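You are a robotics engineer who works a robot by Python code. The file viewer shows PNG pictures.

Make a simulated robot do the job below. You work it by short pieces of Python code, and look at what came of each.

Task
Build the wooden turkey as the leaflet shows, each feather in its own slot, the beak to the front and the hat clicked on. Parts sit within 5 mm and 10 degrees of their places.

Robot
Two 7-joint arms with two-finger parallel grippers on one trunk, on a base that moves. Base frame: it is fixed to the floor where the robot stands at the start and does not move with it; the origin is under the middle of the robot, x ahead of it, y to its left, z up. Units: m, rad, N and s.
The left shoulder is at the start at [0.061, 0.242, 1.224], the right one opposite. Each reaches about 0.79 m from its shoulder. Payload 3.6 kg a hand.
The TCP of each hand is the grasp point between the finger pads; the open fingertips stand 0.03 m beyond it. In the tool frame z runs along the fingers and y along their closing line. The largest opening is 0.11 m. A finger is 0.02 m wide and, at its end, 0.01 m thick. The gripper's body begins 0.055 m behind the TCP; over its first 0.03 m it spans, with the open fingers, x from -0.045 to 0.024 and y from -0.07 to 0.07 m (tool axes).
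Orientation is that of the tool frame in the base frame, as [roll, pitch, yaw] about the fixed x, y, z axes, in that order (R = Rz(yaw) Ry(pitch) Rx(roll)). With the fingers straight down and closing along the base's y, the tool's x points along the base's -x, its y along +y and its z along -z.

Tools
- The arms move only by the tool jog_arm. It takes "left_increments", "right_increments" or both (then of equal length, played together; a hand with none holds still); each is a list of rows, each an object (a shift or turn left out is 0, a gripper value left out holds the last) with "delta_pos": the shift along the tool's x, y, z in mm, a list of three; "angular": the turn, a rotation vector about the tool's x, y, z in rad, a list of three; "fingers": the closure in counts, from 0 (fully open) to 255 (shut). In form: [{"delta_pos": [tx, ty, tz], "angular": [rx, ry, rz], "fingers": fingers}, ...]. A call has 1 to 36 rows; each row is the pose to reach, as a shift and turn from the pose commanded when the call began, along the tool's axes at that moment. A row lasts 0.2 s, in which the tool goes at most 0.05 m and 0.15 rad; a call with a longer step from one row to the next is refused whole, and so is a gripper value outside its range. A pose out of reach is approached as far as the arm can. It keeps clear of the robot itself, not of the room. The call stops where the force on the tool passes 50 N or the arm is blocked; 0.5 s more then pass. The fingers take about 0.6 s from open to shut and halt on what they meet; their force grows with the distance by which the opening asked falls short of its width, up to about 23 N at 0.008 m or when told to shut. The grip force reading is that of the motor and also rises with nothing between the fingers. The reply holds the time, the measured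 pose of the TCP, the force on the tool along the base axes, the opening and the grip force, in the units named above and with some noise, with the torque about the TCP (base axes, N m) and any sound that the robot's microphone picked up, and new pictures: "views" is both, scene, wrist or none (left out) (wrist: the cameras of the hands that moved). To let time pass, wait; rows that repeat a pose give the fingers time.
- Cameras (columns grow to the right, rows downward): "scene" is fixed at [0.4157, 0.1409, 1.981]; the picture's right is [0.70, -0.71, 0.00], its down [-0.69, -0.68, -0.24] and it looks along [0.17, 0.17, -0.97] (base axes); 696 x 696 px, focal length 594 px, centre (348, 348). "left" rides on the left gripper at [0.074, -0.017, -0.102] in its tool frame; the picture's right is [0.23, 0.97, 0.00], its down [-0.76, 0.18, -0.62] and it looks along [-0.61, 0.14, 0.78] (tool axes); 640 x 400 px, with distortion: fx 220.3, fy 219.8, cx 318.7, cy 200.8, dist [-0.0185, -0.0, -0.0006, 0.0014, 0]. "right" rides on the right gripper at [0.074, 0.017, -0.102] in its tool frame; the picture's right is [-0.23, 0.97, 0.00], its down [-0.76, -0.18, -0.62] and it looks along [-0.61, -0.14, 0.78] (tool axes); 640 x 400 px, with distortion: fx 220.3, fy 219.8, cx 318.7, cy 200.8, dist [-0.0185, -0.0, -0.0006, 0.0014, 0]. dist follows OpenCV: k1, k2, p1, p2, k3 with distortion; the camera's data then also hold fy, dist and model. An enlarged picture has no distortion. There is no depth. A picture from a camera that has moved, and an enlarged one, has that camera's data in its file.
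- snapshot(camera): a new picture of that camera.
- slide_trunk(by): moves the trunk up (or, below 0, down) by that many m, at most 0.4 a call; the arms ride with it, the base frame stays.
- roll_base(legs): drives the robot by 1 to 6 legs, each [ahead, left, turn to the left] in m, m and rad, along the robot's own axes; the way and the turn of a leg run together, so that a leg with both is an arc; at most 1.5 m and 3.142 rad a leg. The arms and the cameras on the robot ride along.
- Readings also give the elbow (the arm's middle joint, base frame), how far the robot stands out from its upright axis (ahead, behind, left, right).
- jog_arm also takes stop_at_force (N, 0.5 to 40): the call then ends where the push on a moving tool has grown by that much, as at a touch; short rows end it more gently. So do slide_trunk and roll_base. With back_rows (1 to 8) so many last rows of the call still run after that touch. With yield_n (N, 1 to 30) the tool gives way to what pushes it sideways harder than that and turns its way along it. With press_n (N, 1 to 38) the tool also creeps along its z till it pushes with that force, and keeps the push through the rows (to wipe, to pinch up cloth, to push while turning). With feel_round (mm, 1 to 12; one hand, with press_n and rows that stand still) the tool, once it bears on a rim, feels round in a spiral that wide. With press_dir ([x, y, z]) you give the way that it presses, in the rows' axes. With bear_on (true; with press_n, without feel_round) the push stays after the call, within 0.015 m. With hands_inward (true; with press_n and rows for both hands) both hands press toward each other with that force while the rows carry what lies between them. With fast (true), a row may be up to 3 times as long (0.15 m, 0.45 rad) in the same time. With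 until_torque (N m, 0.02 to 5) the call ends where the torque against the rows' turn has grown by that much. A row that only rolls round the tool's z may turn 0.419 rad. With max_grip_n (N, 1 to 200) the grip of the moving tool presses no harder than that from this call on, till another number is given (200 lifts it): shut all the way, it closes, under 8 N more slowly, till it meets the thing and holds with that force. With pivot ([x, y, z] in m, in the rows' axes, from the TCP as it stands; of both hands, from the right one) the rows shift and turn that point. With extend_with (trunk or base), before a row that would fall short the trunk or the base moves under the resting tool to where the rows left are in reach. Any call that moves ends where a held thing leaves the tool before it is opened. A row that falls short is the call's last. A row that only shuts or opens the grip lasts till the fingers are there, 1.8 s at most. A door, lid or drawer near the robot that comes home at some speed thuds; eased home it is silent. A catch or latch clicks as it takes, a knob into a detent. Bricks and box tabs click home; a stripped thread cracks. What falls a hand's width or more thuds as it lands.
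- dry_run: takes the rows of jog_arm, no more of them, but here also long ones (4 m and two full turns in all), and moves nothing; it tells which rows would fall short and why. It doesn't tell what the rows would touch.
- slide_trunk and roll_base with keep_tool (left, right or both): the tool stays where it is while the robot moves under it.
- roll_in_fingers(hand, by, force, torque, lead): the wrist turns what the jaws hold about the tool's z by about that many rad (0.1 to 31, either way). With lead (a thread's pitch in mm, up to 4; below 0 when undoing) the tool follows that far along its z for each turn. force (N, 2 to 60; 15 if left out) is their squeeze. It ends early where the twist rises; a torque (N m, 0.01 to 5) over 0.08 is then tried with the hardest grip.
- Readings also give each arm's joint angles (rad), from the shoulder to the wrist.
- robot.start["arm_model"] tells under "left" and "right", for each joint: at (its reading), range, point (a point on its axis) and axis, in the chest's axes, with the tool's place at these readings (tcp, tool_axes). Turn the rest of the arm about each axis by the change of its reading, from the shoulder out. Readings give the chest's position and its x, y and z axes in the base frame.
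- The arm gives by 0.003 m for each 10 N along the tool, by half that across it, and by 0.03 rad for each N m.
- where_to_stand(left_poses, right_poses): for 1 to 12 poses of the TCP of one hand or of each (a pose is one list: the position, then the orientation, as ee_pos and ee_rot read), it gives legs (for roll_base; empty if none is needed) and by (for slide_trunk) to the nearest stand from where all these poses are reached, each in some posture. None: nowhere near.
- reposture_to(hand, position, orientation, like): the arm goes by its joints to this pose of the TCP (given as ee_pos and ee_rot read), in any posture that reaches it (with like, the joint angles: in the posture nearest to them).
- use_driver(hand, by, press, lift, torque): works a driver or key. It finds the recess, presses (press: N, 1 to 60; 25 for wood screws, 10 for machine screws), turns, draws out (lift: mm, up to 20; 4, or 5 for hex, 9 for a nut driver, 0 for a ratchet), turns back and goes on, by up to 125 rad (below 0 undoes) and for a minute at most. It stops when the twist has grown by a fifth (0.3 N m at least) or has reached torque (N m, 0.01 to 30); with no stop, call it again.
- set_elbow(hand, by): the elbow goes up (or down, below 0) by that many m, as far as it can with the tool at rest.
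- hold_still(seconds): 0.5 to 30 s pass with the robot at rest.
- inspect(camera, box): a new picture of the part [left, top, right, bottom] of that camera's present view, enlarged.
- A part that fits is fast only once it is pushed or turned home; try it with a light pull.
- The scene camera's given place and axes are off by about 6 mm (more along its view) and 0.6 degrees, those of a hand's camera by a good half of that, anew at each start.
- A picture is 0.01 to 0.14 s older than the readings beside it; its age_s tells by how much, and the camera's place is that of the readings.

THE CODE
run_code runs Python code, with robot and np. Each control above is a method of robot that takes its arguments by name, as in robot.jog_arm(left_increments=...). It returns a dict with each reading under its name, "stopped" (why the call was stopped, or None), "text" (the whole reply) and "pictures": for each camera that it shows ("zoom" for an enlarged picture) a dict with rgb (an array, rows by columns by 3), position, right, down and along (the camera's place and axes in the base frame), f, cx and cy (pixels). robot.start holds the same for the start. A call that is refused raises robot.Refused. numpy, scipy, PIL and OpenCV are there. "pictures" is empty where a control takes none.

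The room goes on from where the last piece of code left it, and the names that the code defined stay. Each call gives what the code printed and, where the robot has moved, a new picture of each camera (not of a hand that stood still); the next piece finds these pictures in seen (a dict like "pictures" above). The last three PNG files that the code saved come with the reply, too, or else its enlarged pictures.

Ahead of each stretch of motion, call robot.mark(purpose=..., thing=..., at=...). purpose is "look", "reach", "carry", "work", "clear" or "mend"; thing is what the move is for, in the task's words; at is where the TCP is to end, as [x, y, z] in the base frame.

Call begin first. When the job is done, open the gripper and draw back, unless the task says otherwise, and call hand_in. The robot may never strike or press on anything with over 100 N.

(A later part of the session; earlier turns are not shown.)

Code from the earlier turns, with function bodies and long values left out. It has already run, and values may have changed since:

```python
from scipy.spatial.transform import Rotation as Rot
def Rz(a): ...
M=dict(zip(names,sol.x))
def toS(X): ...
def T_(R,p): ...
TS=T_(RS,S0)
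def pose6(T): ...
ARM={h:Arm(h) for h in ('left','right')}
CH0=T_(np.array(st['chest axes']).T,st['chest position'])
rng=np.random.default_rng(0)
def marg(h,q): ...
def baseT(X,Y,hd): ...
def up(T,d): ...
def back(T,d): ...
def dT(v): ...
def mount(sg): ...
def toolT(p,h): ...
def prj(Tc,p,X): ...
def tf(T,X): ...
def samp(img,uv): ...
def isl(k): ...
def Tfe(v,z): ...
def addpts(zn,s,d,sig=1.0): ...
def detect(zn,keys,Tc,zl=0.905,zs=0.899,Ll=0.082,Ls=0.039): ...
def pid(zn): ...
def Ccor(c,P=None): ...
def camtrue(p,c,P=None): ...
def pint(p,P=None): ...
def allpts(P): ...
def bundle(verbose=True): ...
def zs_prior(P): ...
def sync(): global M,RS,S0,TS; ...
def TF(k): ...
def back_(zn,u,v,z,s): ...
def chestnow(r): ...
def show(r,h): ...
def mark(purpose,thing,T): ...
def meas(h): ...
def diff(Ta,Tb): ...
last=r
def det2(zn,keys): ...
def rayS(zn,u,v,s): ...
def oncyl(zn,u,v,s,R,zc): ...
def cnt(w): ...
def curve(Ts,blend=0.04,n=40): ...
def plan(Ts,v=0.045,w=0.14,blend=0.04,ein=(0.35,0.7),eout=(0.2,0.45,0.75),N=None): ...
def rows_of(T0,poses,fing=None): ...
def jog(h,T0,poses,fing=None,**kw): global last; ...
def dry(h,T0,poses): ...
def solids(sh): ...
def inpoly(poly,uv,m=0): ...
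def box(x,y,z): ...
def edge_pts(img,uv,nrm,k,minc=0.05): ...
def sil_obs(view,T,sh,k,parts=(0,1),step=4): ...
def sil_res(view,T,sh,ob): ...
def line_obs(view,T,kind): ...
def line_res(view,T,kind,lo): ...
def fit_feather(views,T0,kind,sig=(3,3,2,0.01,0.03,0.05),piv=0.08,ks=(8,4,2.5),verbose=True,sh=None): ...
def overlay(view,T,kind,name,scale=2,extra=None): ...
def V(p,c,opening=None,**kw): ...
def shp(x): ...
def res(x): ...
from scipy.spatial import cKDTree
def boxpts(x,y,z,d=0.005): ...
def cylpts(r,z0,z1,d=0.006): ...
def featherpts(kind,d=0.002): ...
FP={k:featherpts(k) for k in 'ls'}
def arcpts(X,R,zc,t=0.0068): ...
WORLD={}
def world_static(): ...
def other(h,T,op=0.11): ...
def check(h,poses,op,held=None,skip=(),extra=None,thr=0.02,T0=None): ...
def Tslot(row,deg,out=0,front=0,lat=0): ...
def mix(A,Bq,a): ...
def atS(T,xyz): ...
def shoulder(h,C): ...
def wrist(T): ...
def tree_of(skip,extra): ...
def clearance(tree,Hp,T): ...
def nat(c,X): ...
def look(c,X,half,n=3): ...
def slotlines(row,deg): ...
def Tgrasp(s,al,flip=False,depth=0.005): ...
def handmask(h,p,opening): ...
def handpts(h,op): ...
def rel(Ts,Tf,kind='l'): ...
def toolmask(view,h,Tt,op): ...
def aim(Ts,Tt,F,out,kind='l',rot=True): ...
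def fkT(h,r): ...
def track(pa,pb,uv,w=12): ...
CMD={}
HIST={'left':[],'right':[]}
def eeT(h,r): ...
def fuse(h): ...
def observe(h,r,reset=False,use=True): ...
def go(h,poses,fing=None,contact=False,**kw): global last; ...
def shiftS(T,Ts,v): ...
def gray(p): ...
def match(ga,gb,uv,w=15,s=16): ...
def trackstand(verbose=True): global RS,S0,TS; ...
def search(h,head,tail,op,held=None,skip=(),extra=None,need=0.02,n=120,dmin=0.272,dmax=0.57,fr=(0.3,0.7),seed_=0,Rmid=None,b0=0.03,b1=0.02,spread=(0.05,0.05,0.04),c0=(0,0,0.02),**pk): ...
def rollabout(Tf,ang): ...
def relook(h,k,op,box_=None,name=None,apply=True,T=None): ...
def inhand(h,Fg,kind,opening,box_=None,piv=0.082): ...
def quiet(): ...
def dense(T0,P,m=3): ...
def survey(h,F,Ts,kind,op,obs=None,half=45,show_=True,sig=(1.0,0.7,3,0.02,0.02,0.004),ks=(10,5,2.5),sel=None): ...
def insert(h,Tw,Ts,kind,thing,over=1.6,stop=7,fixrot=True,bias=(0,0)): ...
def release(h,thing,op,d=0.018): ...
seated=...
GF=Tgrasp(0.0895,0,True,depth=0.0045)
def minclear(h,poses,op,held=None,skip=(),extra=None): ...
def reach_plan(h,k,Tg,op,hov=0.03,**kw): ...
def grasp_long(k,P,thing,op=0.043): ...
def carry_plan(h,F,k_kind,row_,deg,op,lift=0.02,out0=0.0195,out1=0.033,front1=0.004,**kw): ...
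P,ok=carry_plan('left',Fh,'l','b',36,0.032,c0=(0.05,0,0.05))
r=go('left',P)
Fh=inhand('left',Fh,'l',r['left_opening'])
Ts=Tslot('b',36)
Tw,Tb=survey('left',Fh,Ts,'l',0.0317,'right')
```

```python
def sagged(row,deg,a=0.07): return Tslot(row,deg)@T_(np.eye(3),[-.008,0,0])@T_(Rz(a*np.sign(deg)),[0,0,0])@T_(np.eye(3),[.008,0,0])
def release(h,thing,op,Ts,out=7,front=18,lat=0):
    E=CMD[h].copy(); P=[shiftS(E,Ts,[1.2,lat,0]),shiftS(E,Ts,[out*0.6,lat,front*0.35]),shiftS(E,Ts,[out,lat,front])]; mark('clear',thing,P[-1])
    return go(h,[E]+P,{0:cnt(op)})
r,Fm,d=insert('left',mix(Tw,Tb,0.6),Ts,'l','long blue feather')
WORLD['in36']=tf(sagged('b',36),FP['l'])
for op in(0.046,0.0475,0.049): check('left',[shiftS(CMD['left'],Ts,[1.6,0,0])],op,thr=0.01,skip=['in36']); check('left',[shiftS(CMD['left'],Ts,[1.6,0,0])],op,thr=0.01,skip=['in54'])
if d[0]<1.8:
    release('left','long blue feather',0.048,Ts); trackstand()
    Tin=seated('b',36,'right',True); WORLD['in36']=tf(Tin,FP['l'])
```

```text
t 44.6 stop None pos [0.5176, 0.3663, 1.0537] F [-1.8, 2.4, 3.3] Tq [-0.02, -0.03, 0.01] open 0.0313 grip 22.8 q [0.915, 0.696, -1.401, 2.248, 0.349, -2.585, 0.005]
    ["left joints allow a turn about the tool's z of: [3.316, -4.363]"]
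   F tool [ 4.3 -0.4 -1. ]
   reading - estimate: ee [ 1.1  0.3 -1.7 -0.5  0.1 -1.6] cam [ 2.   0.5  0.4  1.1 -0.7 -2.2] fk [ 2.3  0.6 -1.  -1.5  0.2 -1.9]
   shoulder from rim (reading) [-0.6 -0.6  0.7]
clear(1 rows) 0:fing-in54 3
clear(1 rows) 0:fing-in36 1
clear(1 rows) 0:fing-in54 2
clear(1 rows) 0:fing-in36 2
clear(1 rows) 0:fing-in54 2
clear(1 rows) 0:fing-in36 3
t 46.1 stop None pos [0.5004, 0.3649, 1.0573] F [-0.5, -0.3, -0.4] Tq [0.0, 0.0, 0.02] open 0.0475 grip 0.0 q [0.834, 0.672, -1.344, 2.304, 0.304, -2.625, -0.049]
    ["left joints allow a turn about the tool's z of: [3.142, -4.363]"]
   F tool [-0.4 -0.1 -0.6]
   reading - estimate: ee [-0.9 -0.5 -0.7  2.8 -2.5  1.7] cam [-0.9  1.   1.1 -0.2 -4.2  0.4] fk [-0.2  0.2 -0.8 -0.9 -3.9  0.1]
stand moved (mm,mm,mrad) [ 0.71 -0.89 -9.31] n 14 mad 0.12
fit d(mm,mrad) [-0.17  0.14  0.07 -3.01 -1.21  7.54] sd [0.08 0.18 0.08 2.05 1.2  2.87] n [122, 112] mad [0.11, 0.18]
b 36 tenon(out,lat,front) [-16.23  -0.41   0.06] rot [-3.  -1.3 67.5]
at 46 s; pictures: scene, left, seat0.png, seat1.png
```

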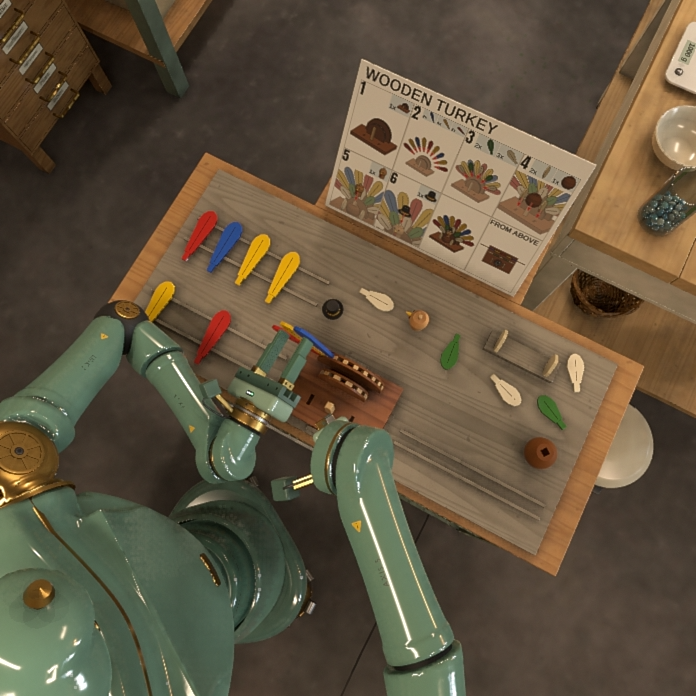

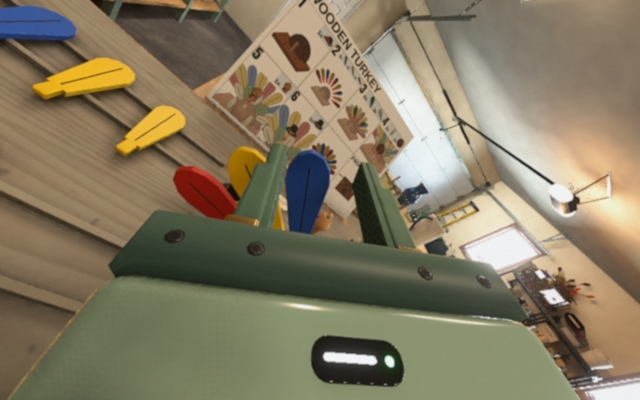

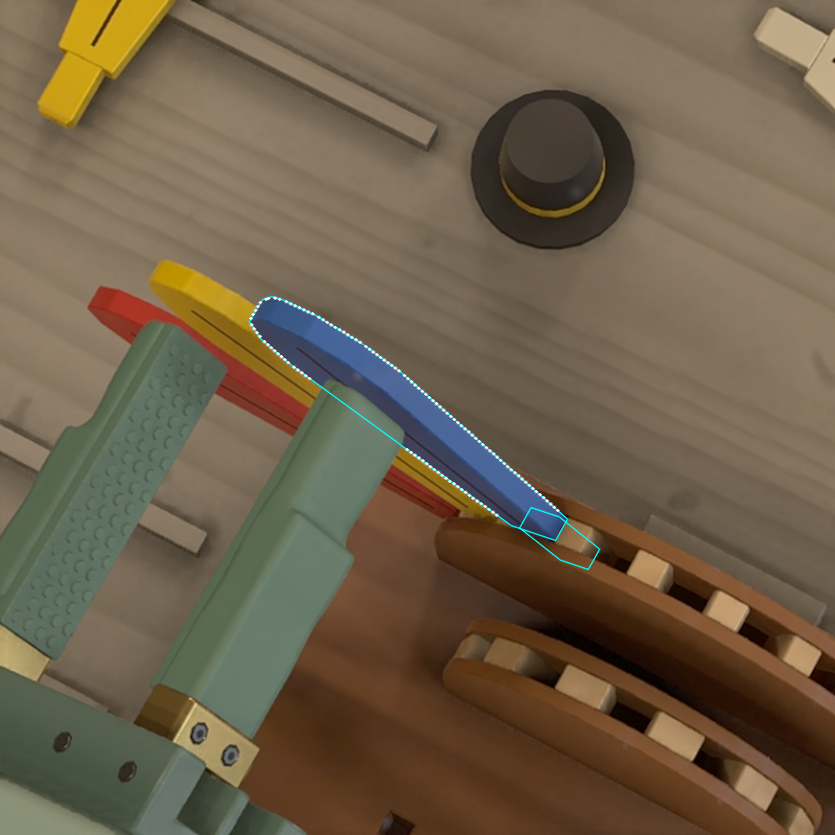

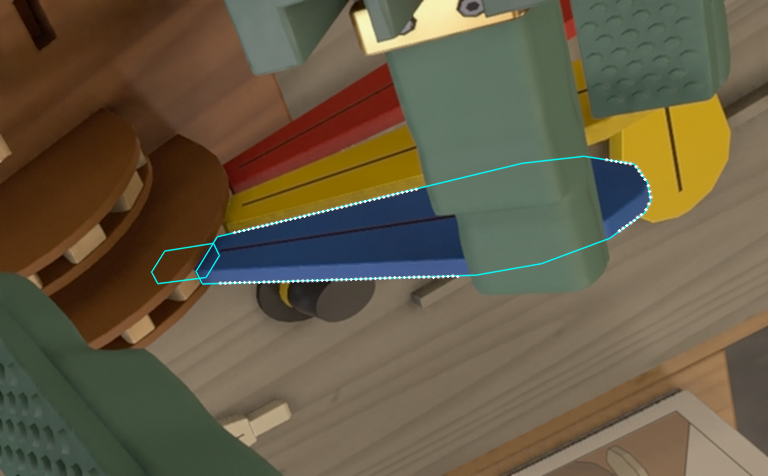

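```python
def chest(X,Y,hd,dz=0):
    p=TS@np.array([X,Y,0,1]); return T_(Rz(M['psi']+hd),[p[0],p[1],dz])@T_(np.eye(3),[0.002,0,0])@CH0
def GS(al,flip):
    al=np.radians(al); s=0.0302+(0.002-0.01*np.cos(al)+0.002*np.tan(al) if al>0.1 else 0)
    return Tgrasp(s,al,flip,depth=0.002)
def track_ik(h,C,Ts_,q):
    Ci=np.linalg.inv(C); worst=(9,0); qs=[]
    for T in Ts_:
        q,e=ARM[h].ik(Ci@T,q,it=25,null=0.03); m=np.minimum(q-ARM[h].lo,ARM[h].hi-q); qs.append(q)
        v=(m.min() if e<2e-3 else -e,int(m.argmin())+1)
        if v[0]<worst[0]: worst=v
    return worst,qs
seedR=np.array([1.2,0.8,-1.2,1.5,-1.8,1.9,0.])
for X,Y,hd in [(-0.46,-0.11,28),(-0.45,-0.09,20)]:
  C=chest(X,Y,np.radians(hd)); print('stand',X,Y,hd,toS(shoulder('right',C)))
  for k,opts in [('c1',[(60,30),(-60,30),(0,0)]),('c2',[(60,30),(-60,30)]),('c3',[(0,0),(0,-15)]),('g1',[(30,0),(-30,0),(30,15)]),('g2',[(30,0),(-30,0)])]:
    for deg,al in opts:
      o=[]
      for flip in(False,True):
        G_=GS(al,flip); A=TF(k)@G_; Bq=Tslot('f',deg,0.02)@G_; best=None
        for j7 in(-2,0,2):
            sdq=seedR.copy(); sdq[6]=j7; q,e=ARM['right'].ik(np.linalg.inv(C)@A,sdq)
            if e<1e-3 and q[5]>0: best=q;break
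        if best is None: o.append('%s no pick'%flip); continue
        w,qs=track_ik('right',C,[up(mix(A,Bq,a),0.12*np.sin(np.pi*a)) for a in np.linspace(0,1,10)],best)
        o.append('flip %s m %.2f(j%d) j7 %.1f>%.1f rot %.0f cl %s'%(flip,*w,best[6],qs[-1][6],np.degrees(np.linalg.norm(diff(A,Bq)[3:])/1000),(minclear('right',[A],0.042,skip=[k])*1000).round(0)))
      print('  ',k,deg,al,o)
```

```text
stand -0.46 -0.11 28 [-0.2904 -0.2921  0.3129]
   c1 60 30 ['flip False m -0.04(j5) j7 -1.1>-2.6 rot 160 cl [1.]', 'flip True m -0.04(j5) j7 2.0>0.6 rot 160 cl [4.]']
   c1 -60 30 ['flip False m -0.20(j3) j7 -1.1>1.0 rot 94 cl [1.]', 'flip True m -0.21(j3) j7 2.0>3.0 rot 94 cl [4.]']
   c1 0 0 ['flip False m -0.07(j3) j7 -1.2>-0.9 rot 121 cl [30.]', 'flip True m -0.07(j3) j7 1.9>2.2 rot 121 cl [30.]']
   c2 60 30 ['flip False m -0.04(j5) j7 -0.9>-2.6 rot 173 cl [4.]', 'flip True m -0.04(j5) j7 2.2>0.6 rot 173 cl [4.]']
   c2 -60 30 ['flip False m -0.21(j3) j7 -0.9>1.0 rot 100 cl [4.]', 'flip True m -0.21(j3) j7 2.2>3.0 rot 100 cl [4.]']
   c3 0 0 ['flip False m -0.36(j4) j7 2.5>1.3 rot 93 cl [1.]', 'flip True m -0.07(j3) j7 -0.7>2.2 rot 93 cl [1.]']
   c3 0 -15 ['flip False m -0.31(j4) j7 2.8>1.8 rot 93 cl [1.]', 'flip True m -0.15(j3) j7 -0.4>2.2 rot 93 cl [1.]']
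   g1 30 0 ['flip False m -0.50(j5) j7 0.3>3.0 rot 163 cl [22.]', 'flip True m -0.14(j3) j7 -2.7>1.6 rot 163 cl [24.]']
   g1 -30 0 ['flip False m -0.09(j3) j7 0.3>-0.2 rot 155 cl [22.]', 'flip True m -0.17(j3) j7 -2.7>-3.0 rot 155 cl [24.]']
   g1 30 15 ['flip False m -0.45(j5) j7 0.6>3.0 rot 163 cl [23.]', 'flip True m -0.06(j5) j7 -2.4>1.5 rot 163 cl [23.]']
   g2 30 0 ['flip False m -0.50(j5) j7 2.2>3.0 rot 95 cl [19.]', 'flip True m -0.08(j3) j7 -0.9>1.6 rot 95 cl [19.]']
   g2 -30 0 ['flip False m -0.30(j4) j7 2.2>1.8 rot 122 cl [19.]', 'flip True m -0.20(j4) j7 -0.9>2.9 rot 122 cl [19.]']
stand -0.45 -0.09 20 [-0.3074 -0.2939  0.3129]
   c1 60 30 ['flip False m -0.10(j5) j7 -1.2>-2.6 rot 160 cl [1.]', 'flip True m -0.10(j5) j7 1.9>0.5 rot 160 cl [4.]']
   c1 -60 30 ['flip False m -0.21(j3) j7 -1.2>0.9 rot 94 cl [1.]', 'flip True m -0.22(j3) j7 1.9>3.0 rot 94 cl [4.]']
   c1 0 0 ['False no pick', 'True no pick']
   c2 60 30 ['flip False m -0.10(j5) j7 -1.0>-2.6 rot 173 cl [4.]', 'flip True m -0.10(j5) j7 2.2>0.5 rot 173 cl [4.]']
   c2 -60 30 ['flip False m -0.21(j3) j7 -1.0>0.9 rot 100 cl [4.]', 'flip True m -0.22(j3) j7 2.2>3.0 rot 100 cl [4.]']
   c3 0 0 ['flip False m -0.35(j4) j7 2.4>1.3 rot 93 cl [1.]', 'flip True m -0.10(j3) j7 -0.8>2.2 rot 93 cl [1.]']
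   c3 0 -15 ['flip False m -0.31(j4) j7 2.7>1.8 rot 93 cl [1.]', 'flip True m -0.19(j3) j7 -0.5>2.2 rot 93 cl [1.]']
   g1 30 0 ['flip False m -0.50(j5) j7 0.3>3.0 rot 163 cl [22.]', 'flip True m -0.16(j3) j7 -2.8>1.6 rot 163 cl [24.]']
   g1 -30 0 ['flip False m -0.10(j3) j7 0.3>-0.2 rot 155 cl [22.]', 'flip True m -0.19(j3) j7 -2.8>-3.0 rot 155 cl [24.]']
   g1 30 15 ['flip False m -0.45(j5) j7 0.5>3.0 rot 163 cl [23.]', 'flip True m -0.06(j5) j7 -2.5>1.5 rot 163 cl [23.]']
   g2 30 0 ['flip False m -0.50(j5) j7 2.1>3.0 rot 95 cl [19.]', 'flip True m -0.12(j3) j7 -1.0>1.6 rot 95 cl [19.]']
   g2 -30 0 ['flip False m -0.29(j4) j7 2.1>2.0 rot 122 cl [19.]', 'flip True m -0.17(j4) j7 -1.0>2.9 rot 122 cl [19.]']
at 46 s; pictures: none, as the robot has not moved
```

```python
for h in ARM:
    T,J,ps=ARM[h].fk(np.zeros(7),True); print(h,J[3:].T.round(2).tolist())
def sols(h,C,T,n=14):
    a=ARM[h]; Tc=np.linalg.inv(C)@T; out=[]
    for i in range(n):
        q=np.array([rng.uniform(0.3,1.6),rng.uniform(0.2,1.2),rng.uniform(-1.6,-0.6),rng.uniform(0.8,2.2),rng.uniform(-2.5,2.5),rng.choice([-1,1])*rng.uniform(0.8,2.3),rng.uniform(-2.5,2.5)])
        q,e=a.ik(Tc,q,it=40,null=0.02)
        if e<1e-3: out.append(q)
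    return out
C=chest(-0.47,-0.12,np.radians(28))
def rep(nm,T):
    ss=sols('right',C,T,16); ss.sort(key=lambda q:-marg('right',q)); o=[]
    for sg in(1,-1):
        for q in [q for q in ss if q[5]*sg>0][:1]: o.append(str(np.round(q,1))+' %.2f'%marg('right',q))
    print(nm,'d %.3f'%np.linalg.norm(wrist(T)-shoulder('right',C)),o)
for k,al in [('c1',30),('c2',30),('c3',0),('g1',0),('g2',0)]: rep('%s %d flip'%(k,al),TF(k)@GS(al,True))
for deg,al in [(60,30),(30,0),(0,0),(-30,0),(-60,30),(-30,15),(0,15)]: rep('f%d %d flip'%(deg,al),Tslot('f',deg,0.02)@GS(al,True))
```

```text
left [[0.0, -1.0, -0.0], [1.0, -0.0, 0.0], [-0.0, -0.0, 1.0], [-0.0, -1.0, -0.0], [-0.0, -0.0, 1.0], [-0.0, -0.87, 0.5], [-0.0, -0.0, 1.0]]
right [[0.0, -1.0, -0.0], [-1.0, 0.0, -0.0], [0.0, 0.0, -1.0], [-0.0, -1.0, -0.0], [0.0, 0.0, -1.0], [0.0, -0.87, -0.5], [0.0, 0.0, -1.0]]
c1 30 flip d 0.561 ['[ 1.5  0.5 -1.8  0.9 -1.3  1.   2. ] 0.74', '[ 1.4  0.5 -1.4  0.9  2.  -1.2 -0.4] 0.85']
c2 30 flip d 0.449 ['[ 0.7  1.4 -0.9  1.7 -1.7  1.   2.2] 0.77', '[ 0.7  1.4 -0.9  1.7  2.  -1.  -0.4] 0.86']
c3 0 flip d 0.577 ['[ 1.5  1.  -1.7  0.8 -1.9  1.6 -0.6] 0.75', '[ 1.1  0.9 -0.8  0.8  1.7 -1.9 -2.7] 0.26']
g1 0 flip d 0.506 ['[ 1.5  0.8 -1.6  1.3 -2.2  1.6 -2.7] 0.29', '[ 1.2  0.8 -1.2  1.3  1.9 -1.9  1.5] 1.01']
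g2 0 flip d 0.484 ['[ 1.5  1.3 -1.7  1.5 -2.   1.5 -0.8] 0.83', '[ 1.2 -0.1  1.3  1.5 -0.4 -2.1  2. ] 0.31']
f60 30 flip d 0.531 ['[ 0.8 -0.3 -1.   1.2  0.9  2.8 -0.9] 0.06', '[ 0.7 -0.3 -1.   1.2  0.1 -2.7 -1.6] 0.10']
f30 0 flip d 0.422 ['[ 1.   0.2 -1.5  1.8  1.1  2.8 -0.3] 0.05', '[ 0.7  0.1 -1.2  1.8 -0.2 -2.3 -1.6] 0.53']
f0 0 flip d 0.376 ['[ 0.7  0.3 -1.3  2.   1.2  2.4  0.3] 0.41', '[ 0.6  0.2 -1.1  2.  -0.3 -2.2 -1.2] 0.52']
f-30 0 flip d 0.346 ['[ 0.2  0.2 -0.8  2.1  1.3  1.7  1.1] 0.40', '[ 0.5  0.4 -1.1  2.1 -0.4 -2.2 -0.6] 0.40']
f-60 30 flip d 0.266 ['[ 0.6  0.9 -1.3  2.4  2.   1.7  2.1] 0.09', '[-0.3 -0.2 -0.1  2.4  0.1 -0.8 -2. ] 0.09']
f-30 15 flip d 0.305 ['[ 0.5  0.5 -1.1  2.3  1.6  2.3  0.9] 0.23', '[ 0.7  0.5 -1.3  2.3  0.3 -2.5 -0.3] 0.23']
f0 15 flip d 0.354 ['[ 0.4  0.  -0.8  2.1  1.4  2.   0.3] 0.43', '[ 0.5  0.2 -1.   2.1 -0.1 -2.3 -1.2] 0.43']
at 46 s; pictures: none, as the robot has not moved
```

```python
def GS(al,flip=True):
    if al==0: return Tgrasp(0.0425,0,flip,depth=0.002)
    a=np.radians(al); return Tgrasp(0.0302+0.004-0.01/np.cos(a),a,flip,depth=0.002)
def Tdown(xyz,yaw=0,tilt=0):
    # tool down, camera towards the robot; tilt>0 leans the wrist towards the robot
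    R=Rz(yaw)@Rot.from_euler('y',-tilt).as_matrix()@np.diag([-1.,1,-1]); return TS@T_(R,xyz)
RT={'c1':(TF('c1')@GS(15),[1.5,0.5,-1.6,0.9,-1.5,1.2,2.]),'c2':(TF('c2')@GS(15),[0.9,1.2,-1.1,1.6,-1.8,1.3,2.2]),'c3':(TF('c3')@GS(0),[1.5,1,-1.7,0.8,-1.9,1.6,-0.6]),'g1':(TF('g1')@GS(0),[1.5,0.8,-1.6,1.3,-2.2,1.6,-2.6]),'g2':(TF('g2')@GS(0),[1.5,1.3,-1.7,1.5,-2,1.5,-0.8]),
 'f60':(Tslot('f',60,0.02)@GS(15),[0.6,-0.1,-1,1.4,0.9,2.4,-0.9]),'f30':(Tslot('f',30,0.02)@GS(0),[0.6,0.1,-1.1,1.8,1.1,2.3,-0.3]),'f0':(Tslot('f',0,0.02)@GS(0),[0.6,0.2,-1.1,2,1.2,2.2,0.3]),'f-30':(Tslot('f',-30,0.02)@GS(0),[0.4,0.3,-1,2.1,1.3,1.9,1.1]),'f-60':(back(Tslot('f',-60,0.02)@GS(15),0.02),[0.5,0.7,-1.2,2.3,1.8,1.7,2.0]),
 'wing':(Tdown([0.22,-0.217,0.08],0,0.25),[1.5,0.8,-1.6,1.2,-2,1.5,2.4]),'wingIn':(Tdown([-0.035,0.042,0.05],0,0.25),[1.2,0.2,-1.4,1.7,-1.5,2,2.6]),'head':(Tdown([0.197,-0.067,0.05],-np.pi/2,0),[1.5,0.5,-1.6,0.9,-2,1.7,1.]),'headIn':(Tdown([-0.03,0,0.13],0,0),[1.5,0.5,-1.6,1.6,-2,2,2.6])}
for X,Y,hd in [(-0.47,-0.12,28),(-0.46,-0.10,28),(-0.47,-0.10,33),(-0.45,-0.08,24),(-0.48,-0.12,36)]:
    C=chest(X,Y,np.radians(hd)); o=[]
    for k,(T,sq) in RT.items():
        q,e=ARM['right'].ik(np.linalg.inv(C)@T,np.array(sq,float),null=0.02); m=np.minimum(q-ARM['right'].lo,ARM['right'].hi-q)
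        o.append('%s %.2f(%d) d%.2f j7 %.1f%s'%(k,m.min(),m.argmin()+1,np.linalg.norm(wrist(T)-shoulder('right',C)),q[6],'' if e<1e-3 else ' FAIL'))
    print(X,Y,hd,o)
print([ (minclear('right',[Tslot('f',d,0)@GS(a)],0.042,skip=['in72','in54','in36','arcf'])*1000).round(0) for d,a in [(60,15),(-60,15),(60,20),(30,0),(0,0)]])
```

```text
-0.47 -0.12 28 ['c1 0.70(4) d0.58 j7 2.1', 'c2 0.68(7) d0.46 j7 2.3', 'c3 0.61(4) d0.59 j7 -0.7', 'g1 0.35(7) d0.49 j7 -2.6', 'g2 0.83(5) d0.49 j7 -0.8', 'f60 0.27(2) d0.50 j7 -0.6', 'f30 0.51(2) d0.42 j7 -0.1', 'f0 0.50(4) d0.37 j7 0.4', 'f-30 0.35(4) d0.33 j7 1.0', 'f-60 0.18(4) d0.29 j7 1.8', 'wing 0.05(5) d0.48 j7 3.0 FAIL', 'wingIn 0.05(5) d0.42 j7 3.0 FAIL', 'head 0.73(3) d0.55 j7 -1.1', 'headIn 0.05(5) d0.41 j7 3.0 FAIL']
-0.46 -0.1 28 ['c1 0.78(3) d0.56 j7 2.2', 'c2 0.69(7) d0.45 j7 2.3', 'c3 0.71(4) d0.58 j7 -0.7', 'g1 0.37(7) d0.48 j7 -2.6', 'g2 0.84(5) d0.48 j7 -0.8', 'f60 0.31(2) d0.48 j7 -0.7', 'f30 0.55(2) d0.40 j7 -0.1', 'f0 0.42(4) d0.35 j7 0.4', 'f-30 0.28(4) d0.32 j7 1.0', 'f-60 0.13(4) d0.28 j7 1.8', 'wing 0.05(5) d0.47 j7 3.0 FAIL', 'wingIn 0.05(5) d0.39 j7 3.0 FAIL', 'head 0.72(3) d0.54 j7 -1.0', 'headIn 0.05(5) d0.38 j7 3.0 FAIL']
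-0.47 -0.1 33 ['c1 0.78(3) d0.55 j7 2.2', 'c2 0.68(7) d0.44 j7 2.3', 'c3 0.74(4) d0.58 j7 -0.7', 'g1 0.38(7) d0.47 j7 -2.6', 'g2 0.86(3) d0.48 j7 -0.9', 'f60 0.39(2) d0.46 j7 -0.7', 'f30 0.55(6) d0.39 j7 -0.1', 'f0 0.36(4) d0.34 j7 0.3', 'f-30 0.24(4) d0.30 j7 1.0', 'f-60 0.09(4) d0.27 j7 1.8', 'wing 0.05(5) d0.46 j7 3.0 FAIL', 'wingIn 0.05(5) d0.38 j7 3.0 FAIL', 'head 0.72(3) d0.53 j7 -1.0', 'headIn 0.05(5) d0.37 j7 3.0 FAIL']
-0.45 -0.08 24 ['c1 0.77(3) d0.56 j7 2.1', 'c2 0.74(7) d0.45 j7 2.3', 'c3 0.66(4) d0.58 j7 -0.7', 'g1 0.35(7) d0.48 j7 -2.7', 'g2 0.83(5) d0.49 j7 -0.9', 'f60 0.30(2) d0.47 j7 -0.7', 'f30 0.54(2) d0.40 j7 -0.1', 'f0 0.39(4) d0.34 j7 0.4', 'f-30 0.26(4) d0.31 j7 1.0', 'f-60 0.12(4) d0.27 j7 1.8', 'wing 0.05(5) d0.47 j7 3.0 FAIL', 'wingIn 0.05(5) d0.39 j7 3.0 FAIL', 'head 0.72(3) d0.54 j7 -1.0', 'headIn 0.05(5) d0.38 j7 3.0 FAIL']
-0.48 -0.12 36 ['c1 0.78(3) d0.56 j7 2.2', 'c2 0.65(7) d0.44 j7 2.4', 'c3 0.75(4) d0.58 j7 -0.6', 'g1 0.39(7) d0.47 j7 -2.6', 'g2 0.86(3) d0.48 j7 -0.8', 'f60 0.38(6) d0.47 j7 -0.7', 'f30 0.54(6) d0.40 j7 -0.1', 'f0 0.40(4) d0.35 j7 0.3', 'f-30 0.26(4) d0.31 j7 1.0', 'f-60 0.12(4) d0.27 j7 1.8', 'wing 0.05(5) d0.47 j7 3.0 FAIL', 'wingIn 0.05(5) d0.39 j7 3.0 FAIL', 'head 0.73(3) d0.53 j7 -1.0', 'headIn 0.05(5) d0.38 j7 3.0 FAIL']
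[array([6.]), array([6.]), array([10.]), array([26.]), array([26.])]
at 46 s; pictures: none, as the robot has not moved
```

```python
BB=baseT(-0.465,-0.11,np.radians(28))
def basenow(r): x,y,hd=r['robot x, y, heading']; return T_(Rz(hd),[x,y,0])
Tpark=basenow(last)@np.linalg.inv(BB)@up(TF('c2')@GS(20),0.14)
C=chestnow(last); qp,e=ARM['right'].ik(np.linalg.inv(C)@Tpark,np.array([1.2,1.1,-1.3,1.6,-1.8,1.4,2.2]),null=0.02); print(qp,e)
q0=np.array(last['right_joint angles']); Pq=[C@ARM['right'].fk(q0+(qp-q0)*a)[0] for a in np.linspace(0,1,13)]
print(np.round([toS(T[:3,3]) for T in Pq],3).tolist()); check('right',Pq,0.11,extra=other('left',CMD['left'],0.048),thr=0.04)
mark('clear','room for the long feathers',Tpark); p6=pose6(Tpark)
r=robot.reposture_to(hand='right',position=p6[:3],orientation=p6[3:],like=[float(x) for x in qp]); last=r; show(r,'right')
CMD['right']=Tpark.copy(); HIST['right']=[]; observe('right',r); observe('left',r)
P,ok=reach_plan('left','n5',TF('n5')@GF,0.046,c0=(0.05,0,0.02)); quiet()
```

```text
[ 1.4143  1.425  -1.2083  1.7324 -1.9313  1.6141  2.2282] 4.639796873126111e-06
[[-0.109, -0.087, 0.264], [-0.105, -0.117, 0.26], [-0.104, -0.15, 0.254], [-0.106, -0.185, 0.247], [-0.111, -0.221, 0.237], [-0.12, -0.258, 0.225], [-0.133, -0.295, 0.213], [-0.151, -0.332, 0.2], [-0.173, -0.368, 0.187], [-0.199, -0.404, 0.175], [-0.23, -0.437, 0.165], [-0.264, -0.469, 0.157], [-0.301, -0.498, 0.152]]
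clear(13 rows) 
t 51.0 stop None pos [0.3761, -0.2906, 1.0613] F [0.1, -0.4, 0.6] Tq [-0.03, 0.02, 0.03] open 0.1104 grip 0.1 q [1.388, 1.422, -1.185, 1.733, -1.937, 1.609, 2.236]
   reading - estimate: ee [ 0.4 -0.1  0.2 -0.5  2.1 -1.5] cam [-0.4  0.1 -0.2  0.5 -2.1  1.5] fk [ 1.3  1.3 -0.9  1.5 -0.4  0.8]
   reading - estimate: ee [-0.8 -0.3 -0.8 -1.5 -1.5 -0.3] cam [-0.8  1.1  1.1 -0.8 -2.1  0.4] fk [ 0.5  0.1 -2.  -1.1 -2.5 -0.9]
search cost 0.373 [ 0.03  -0.11   0.102  0.504] L 0.357 wrist 0.255..0.379 cl 0.014
clear(32 rows) 0:fing-in36 11 | 1:fing-in36 10 | 2:fing-in36 10 | 3:fing-in36 10 | 29:fing-rails 9 | 30:fing-rails 6,fing-table 10 | 31:fing-rails 5,fing-table 5
dry 16 every row is in reach
[[0.01, 0.096, 0.15], [0.021, 0.107, 0.164], [0.035, 0.122, 0.178], [0.042, 0.157, 0.174], [0.044, 0.216, 0.148], [0.04, 0.29, 0.105], [0.035, 0.364, 0.061], [0.034, 0.393, 0.023]]
at 51 s; pictures: scene, right, _.png
```

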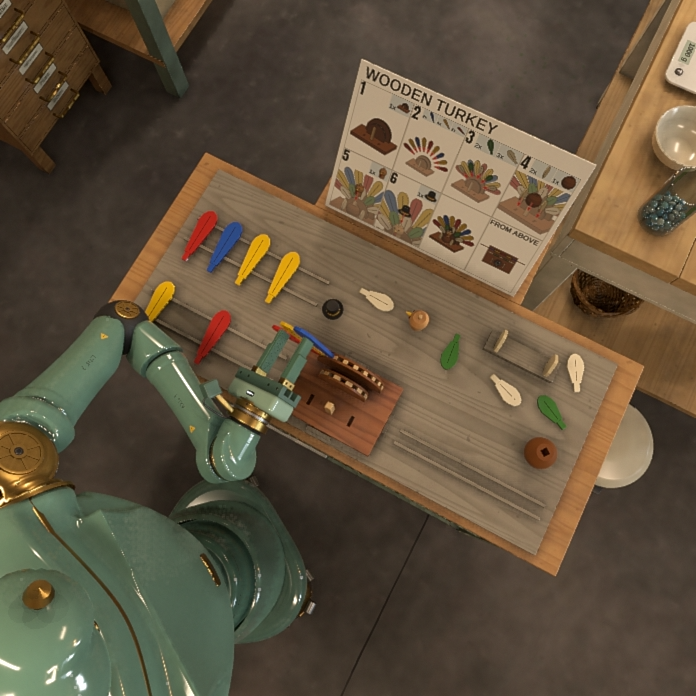

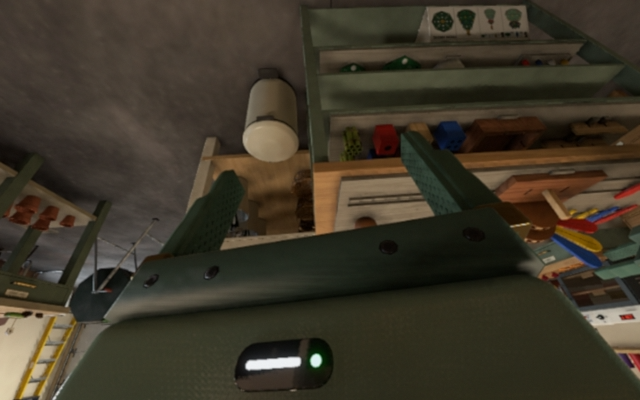

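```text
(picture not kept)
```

```python
print((minclear('left',dense(CMD['left'],P,3),0.043)*1000).round(0)[-12:])
Fh=grasp_long('n5',P,'long yellow feather'); trackstand()
P,ok=carry_plan('left',Fh,'l','b',18,0.032,c0=(0.02,-0.05,0.08)); quiet()
```

```text
[30. 30. 30. 30. 26. 20. 14.  8.  5.  5.  5.  5.]
t 54.5 stop None pos [0.4411, 0.6596, 0.9247] F [0.1, -0.6, -1.6] Tq [-0.01, 0.0, 0.01] open 0.0433 grip 0.0 q [0.309, 1.695, -0.661, 1.95, 1.871, -1.286, -1.934]
    ["left joints allow a turn about the tool's z of: [1.047, -5.934]"]
   F tool [-0.1  0.6  1.6]
   reading - estimate: ee [ 0.  -0.2  0.3 -0.7  1.1  1.2] cam [ 1.4  0.4 -0.2 -1.6  0.6 -0.8] fk [-1.2 -0.8 -0.7 -1.9  1.7  2. ]
fit d(mm,mrad) [-1.11  0.18  0.24 -0.39  0.2   1.62] sd [0.1  0.03 0.18 2.05 1.96 0.99] n [137] mad [0.18]
to grasp [-1.4 -0.2 -0.2 -0.5 -0.1 -2.1]
t 55.8 stop None pos [0.4394, 0.6588, 0.9262] F [0.0, -0.5, 0.7] Tq [0.04, 0.01, 0.01] open 0.0319 grip 22.5 q [0.309, 1.702, -0.665, 1.957, 1.869, -1.278, -1.932]
    ["left joints allow a turn about the tool's z of: [1.047, -5.934]"]
   F tool [-0.1  0.5 -0.7]
   reading - estimate: ee [-0.6  0.  -0.8 -0.6  1.3  3. ] cam [ 0.7 -0.3 -0.4 -1.5  1.9  2.9] fk [-1.4 -0.8 -1.2 -1.6  3.6  3.1]
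in-hand shift (mm,mm,mrad) [-0.18 -0.41 -8.99] ends [False, True]
stand moved (mm,mm,mrad) [  0.69  -0.83 -10.13] n 17 mad 0.14
search cost 0.419 [-0.022 -0.193  0.108  0.496] L 0.413 wrist 0.280..0.381 cl 0.013
clear(34 rows) 0:fing-rails 8,held-rails 8 | 30:held-in36 13 | 31:held-in36 12 | 32:held-arcb 8 | 33:held-arcb 4
dry 17 every row is in reach
[[0.032, 0.392, 0.03], [0.027, 0.328, 0.069], [0.021, 0.249, 0.11], [0.015, 0.171, 0.151], [0.011, 0.093, 0.191], [0.011, 0.05, 0.211], [0.015, 0.049, 0.207], [0.02, 0.056, 0.199], [0.026, 0.054, 0.184]]
at 56 s; pictures: scene, left, _.png
```

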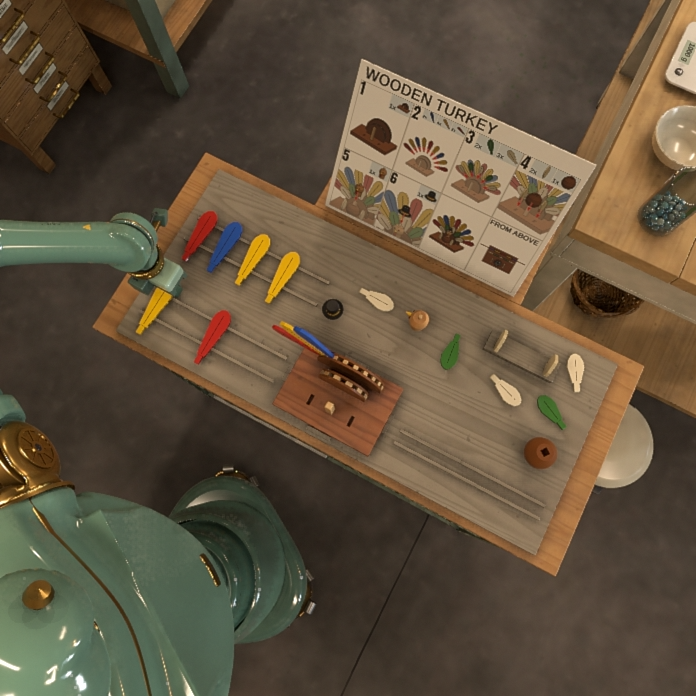

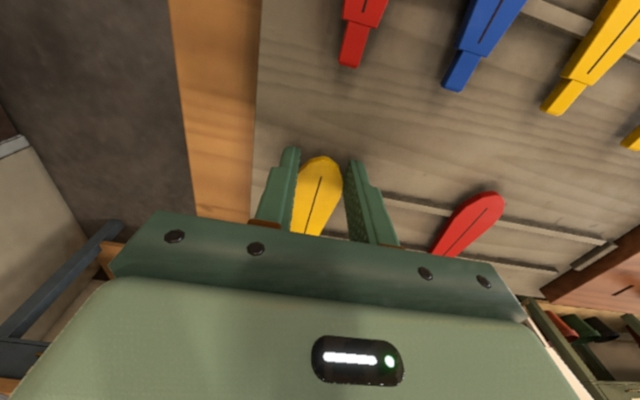

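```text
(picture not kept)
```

```python
print((minclear('left',dense(CMD['left'],P,4),0.032,held=tf(Fh,FP['l']))*1000).round(0))
mark('carry','long yellow feather',P[-1])
r=go('left',P)
Fh=inhand('left',Fh,'l',r['left_opening']); trackstand(); Ts=Tslot('b',18)
Tw,Tb=survey('left',Fh,Ts,'l',0.0317,None,half=32)
```

```text
[ 4.  8. 11. 15. 19. 23. 26. 30. 30. 30. 30. 30. 30. 30. 30. 30. 30. 30. 30. 30. 30. 30. 30. 30. 30. 30. 28. 27. 28. 21. 16. 14. 17. 21. 25. 29. 30. 30. 30.
 30. 30. 30. 30. 30. 30. 30. 30. 30. 30. 30. 30. 30. 30. 30. 27. 24. 21. 19. 17. 15. 14. 13. 12. 12. 10.  8.  6.  4.]
t 59.8 stop None pos [0.5304, 0.3318, 1.0955] F [-0.4, 0.2, 0.3] Tq [0.03, 0.01, 0.01] open 0.0318 grip 23.3 q [2.142, 0.099, -2.55, 2.22, 1.789, -2.695, 1.08]
    ["left joints allow a turn about the tool's z of: [4.014, -1.92]"]
   F tool [ 0.4 -0.2 -0.3]
   reading - estimate: ee [ 0.2  0.3 -0.1 -6.5  0.5 -0.2] cam [-1.2  1.7  0.7 -4.3 -0.7  0.8] fk [ 1.8 -0.4 -0.7 -4.3  2.8  0.7]
in-hand shift (mm,mm,mrad) [-0.43 -0.01  0.49] ends [False, True]
stand moved (mm,mm,mrad) [  0.66  -0.89 -10.15] n 13 mad 0.16
chain tenon(out,lat,front) [ 2.8  -0.23  0.08] rot [-0.8  0.1  0.2]
fit d(mm,mrad) [ 2.31  0.43 -1.02 45.23  0.97  9.75] sd [1.84 0.95 0.43 3.04 0.79 1.9 ] n [139] mad [0.48]
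scene tenon(out,lat,front) [ 5.12 -0.76 -0.87] rot [44.4  1.1 10. ]
at 60 s; pictures: scene, left, ovs.png
```

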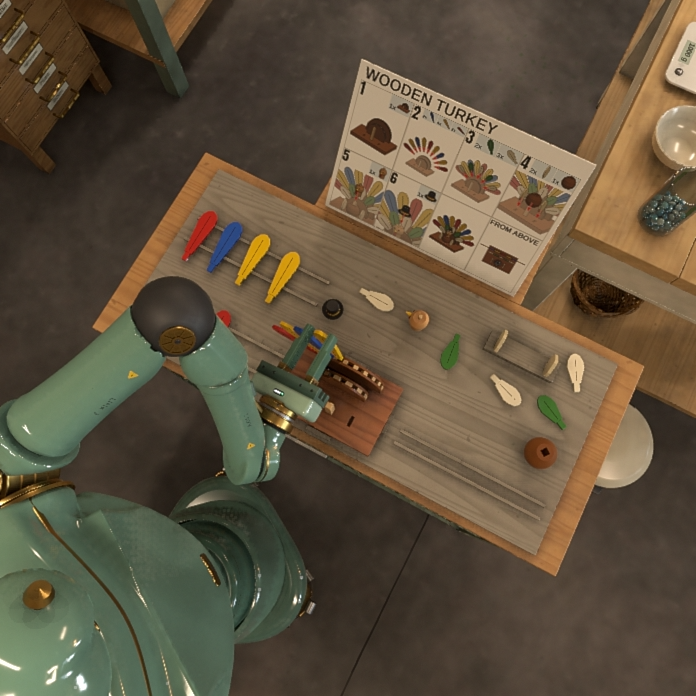

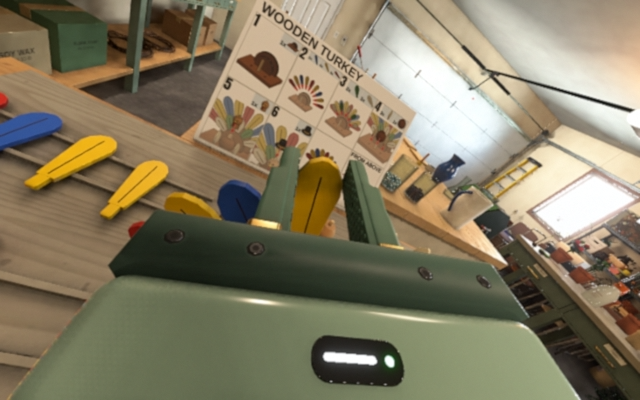

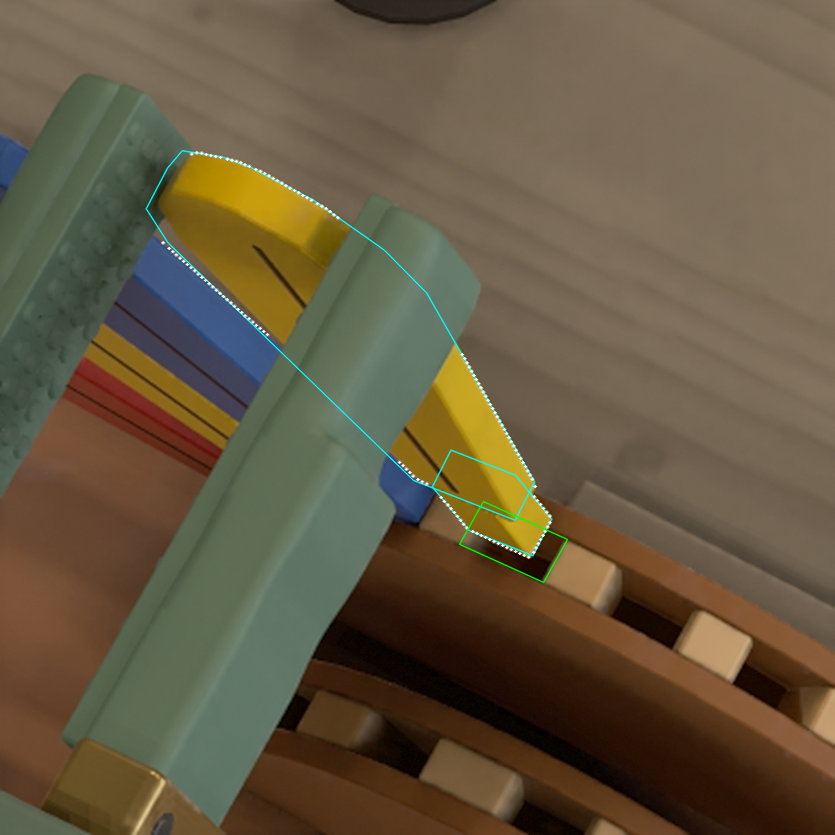

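```python
REFCH=[None]
def edge_pts(img,uv,nrm,k,minc=0.05):
    t=np.arange(-k-4,k+4.01,0.25); tan=np.c_[-nrm[:,1],nrm[:,0]]
    C=np.mean([samp(img,uv[:,None,:]+t[None,:,None]*nrm[:,None,:]+o*tan[:,None,:]) for o in(-1,0,1)],0)
    out=np.full(len(uv),np.nan)
    for i in range(len(uv)):
        c=C[i]
        if not np.isfinite(c).all(): continue
        ch=c/(c.sum(1,keepdims=True)+3); tt=t[6:-6]
        if REFCH[0] is None: d=np.linalg.norm(ch[12:]-ch[:-12],axis=1)+0.03*np.abs(np.log((c[12:].sum(1)+12)/(c[:-12].sum(1)+12)))
        else:
            ds=np.clip(np.linalg.norm(ch-REFCH[0],axis=1),0.04,0.2); d=(ds[12:]-ds[:-12])*(ds[:-12]<0.15)
        d2=d*(np.abs(tt)<=k)*(1-0.25*(tt/k)**2); j=d2.argmax()
        if d2[j]<minc*0.75: continue
        j+=6
        for it in range(2):
            j=int(np.clip(j,11,len(t)-12)); ci=c[j-11:j-7].mean(0); co=c[j+8:j+12].mean(0); e=ci-co
            fr=np.clip((c[j-8:j+9]-co)@e/(e@e+1e-6),-0.1,1.1); x=t[j-8]-0.125+0.25*fr.sum(); j=int(round((x-t[0])/0.25))
        out[i]=x
    return out
_sil_obs=sil_obs
def sil_obs(view,T,sh,k,parts=(0,1),step=4):
    REFCH[0]=None
    if not view.get('plain'):
        v=sh['v']; s=np.linspace(0.005,v[-1,0]-0.004,30); X=np.array([[a,f*np.interp(a,v[:,0],v[:,1]),0] for a in s for f in(-.5,0,.5)])
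        uv=prj(view['Tc'],pint(view['p']),tf(T,X)); ok=np.ones(len(uv),bool)
        for m in view.get('masks',[]): ok&=~inpoly(m,uv,3)
        c=samp(view['p']['rgb'],uv[ok]); c=c[np.isfinite(c).all(1)]
        if len(c)>4: REFCH[0]=np.median(c/(c.sum(1,keepdims=True)+3),0)
    return _sil_obs(view,T,sh,k,parts,step)
Tw,Tb=survey('left',Fh,Ts,'l',0.0317,None,half=32,sig=(1.0,0.8,3,0.01,0.02,0.004))
```

```text
chain tenon(out,lat,front) [ 2.8  -0.23  0.08] rot [-0.8  0.1  0.2]
fit d(mm,mrad) [ 0.19  0.02 -1.61 -1.07  3.74 -4.39] sd [0.84 0.45 0.2  1.78 0.51 1.3 ] n [142] mad [0.22]
scene tenon(out,lat,front) [ 2.99  0.22 -1.17] rot [-1.9  3.9 -4.2]
at 60 s; pictures: ovs.png
```

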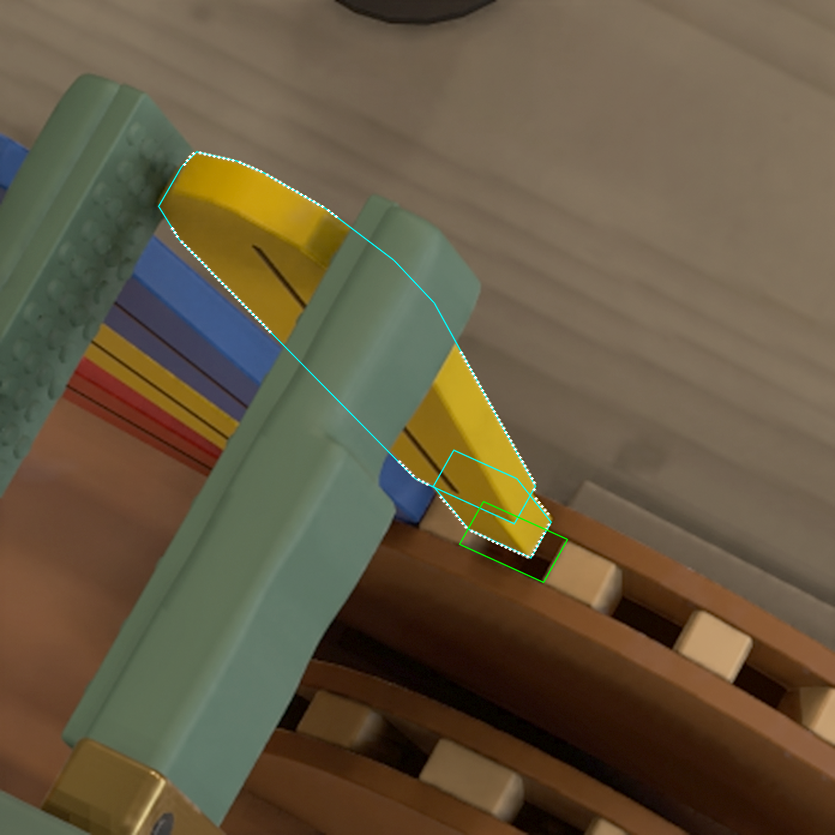

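```python
E=CMD['left']
if dry('left',E,[shiftS(E,Ts,[-10,0,1]),shiftS(E,Ts,[-22,0,1]),shiftS(E,Ts,[-14,0,19])]):
    r,Fm,d=insert('left',Tw,Ts,'l','long yellow feather',over=2.2)
    Fa=(Ts[:3,0]@np.array(r['left_contact_force'])); print('axial force',Fa)
    if d[0]<1.8 and (Fa>1.5 or r['stopped']):
        release('left','long yellow feather',0.048,Ts); trackstand()
        Tin=seated('b',18,None,True,half=40); WORLD['in18']=tf(Tin,FP['l'])
```

```text
dry 3 every row is in reach
t 61.8 stop None pos [0.5303, 0.3266, 1.0757] F [-1.1, 2.2, 5.1] Tq [0.06, -0.02, 0.01] open 0.0318 grip 23.5 q [2.077, 0.047, -2.574, 2.161, 1.817, -2.712, 1.141]
    ["left joints allow a turn about the tool's z of: [4.189, -1.745]"]
   F tool [ 5.6 -0.7 -0.4]
   reading - estimate: ee [ 1.7 -0.9 -0.1 -0.7  4.3  1. ] cam [ 0.3  0.7  0.1 -2.2  4.   1.6] fk [ 1.3 -0.8 -0.9 -1.1  4.1  0.9]
   shoulder from rim (reading) [-1.6  0.2 -0.4]
axial force 5.59895433608781
t 63.9 stop None pos [0.5125, 0.3235, 1.0822] F [0.1, -0.5, -0.3] Tq [-0.02, 0.02, -0.02] open 0.0475 grip 0.1 q [2.108, 0.007, -2.559, 2.217, 1.967, -2.8, 1.269]
    ["left joints allow a turn about the tool's z of: [4.189, -1.745]"]
   F tool [-0.4  0.4 -0. ]
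   reading - estimate: ee [ 1.4 -0.8 -0.2 -1.7  0.8  1.1] cam [ 0.9 -0.4  2.   0.3  1.1  3.4] fk [ 0.  -1.2 -0.6 -2.3  1.   2.8]
stand moved (mm,mm,mrad) [  0.67  -0.88 -10.15] n 13 mad 0.15
fit d(mm,mrad) [-0.02  0.09  0.35 -0.93 -1.52  4.56] sd [0.79 0.31 0.14 1.76 2.17 5.03] n [132] mad [0.09]
b 18 tenon(out,lat,front) [-16.08  -0.43   0.34] rot [-0.9 -1.6 64.6]
at 64 s; pictures: scene, left, seat0.png
```

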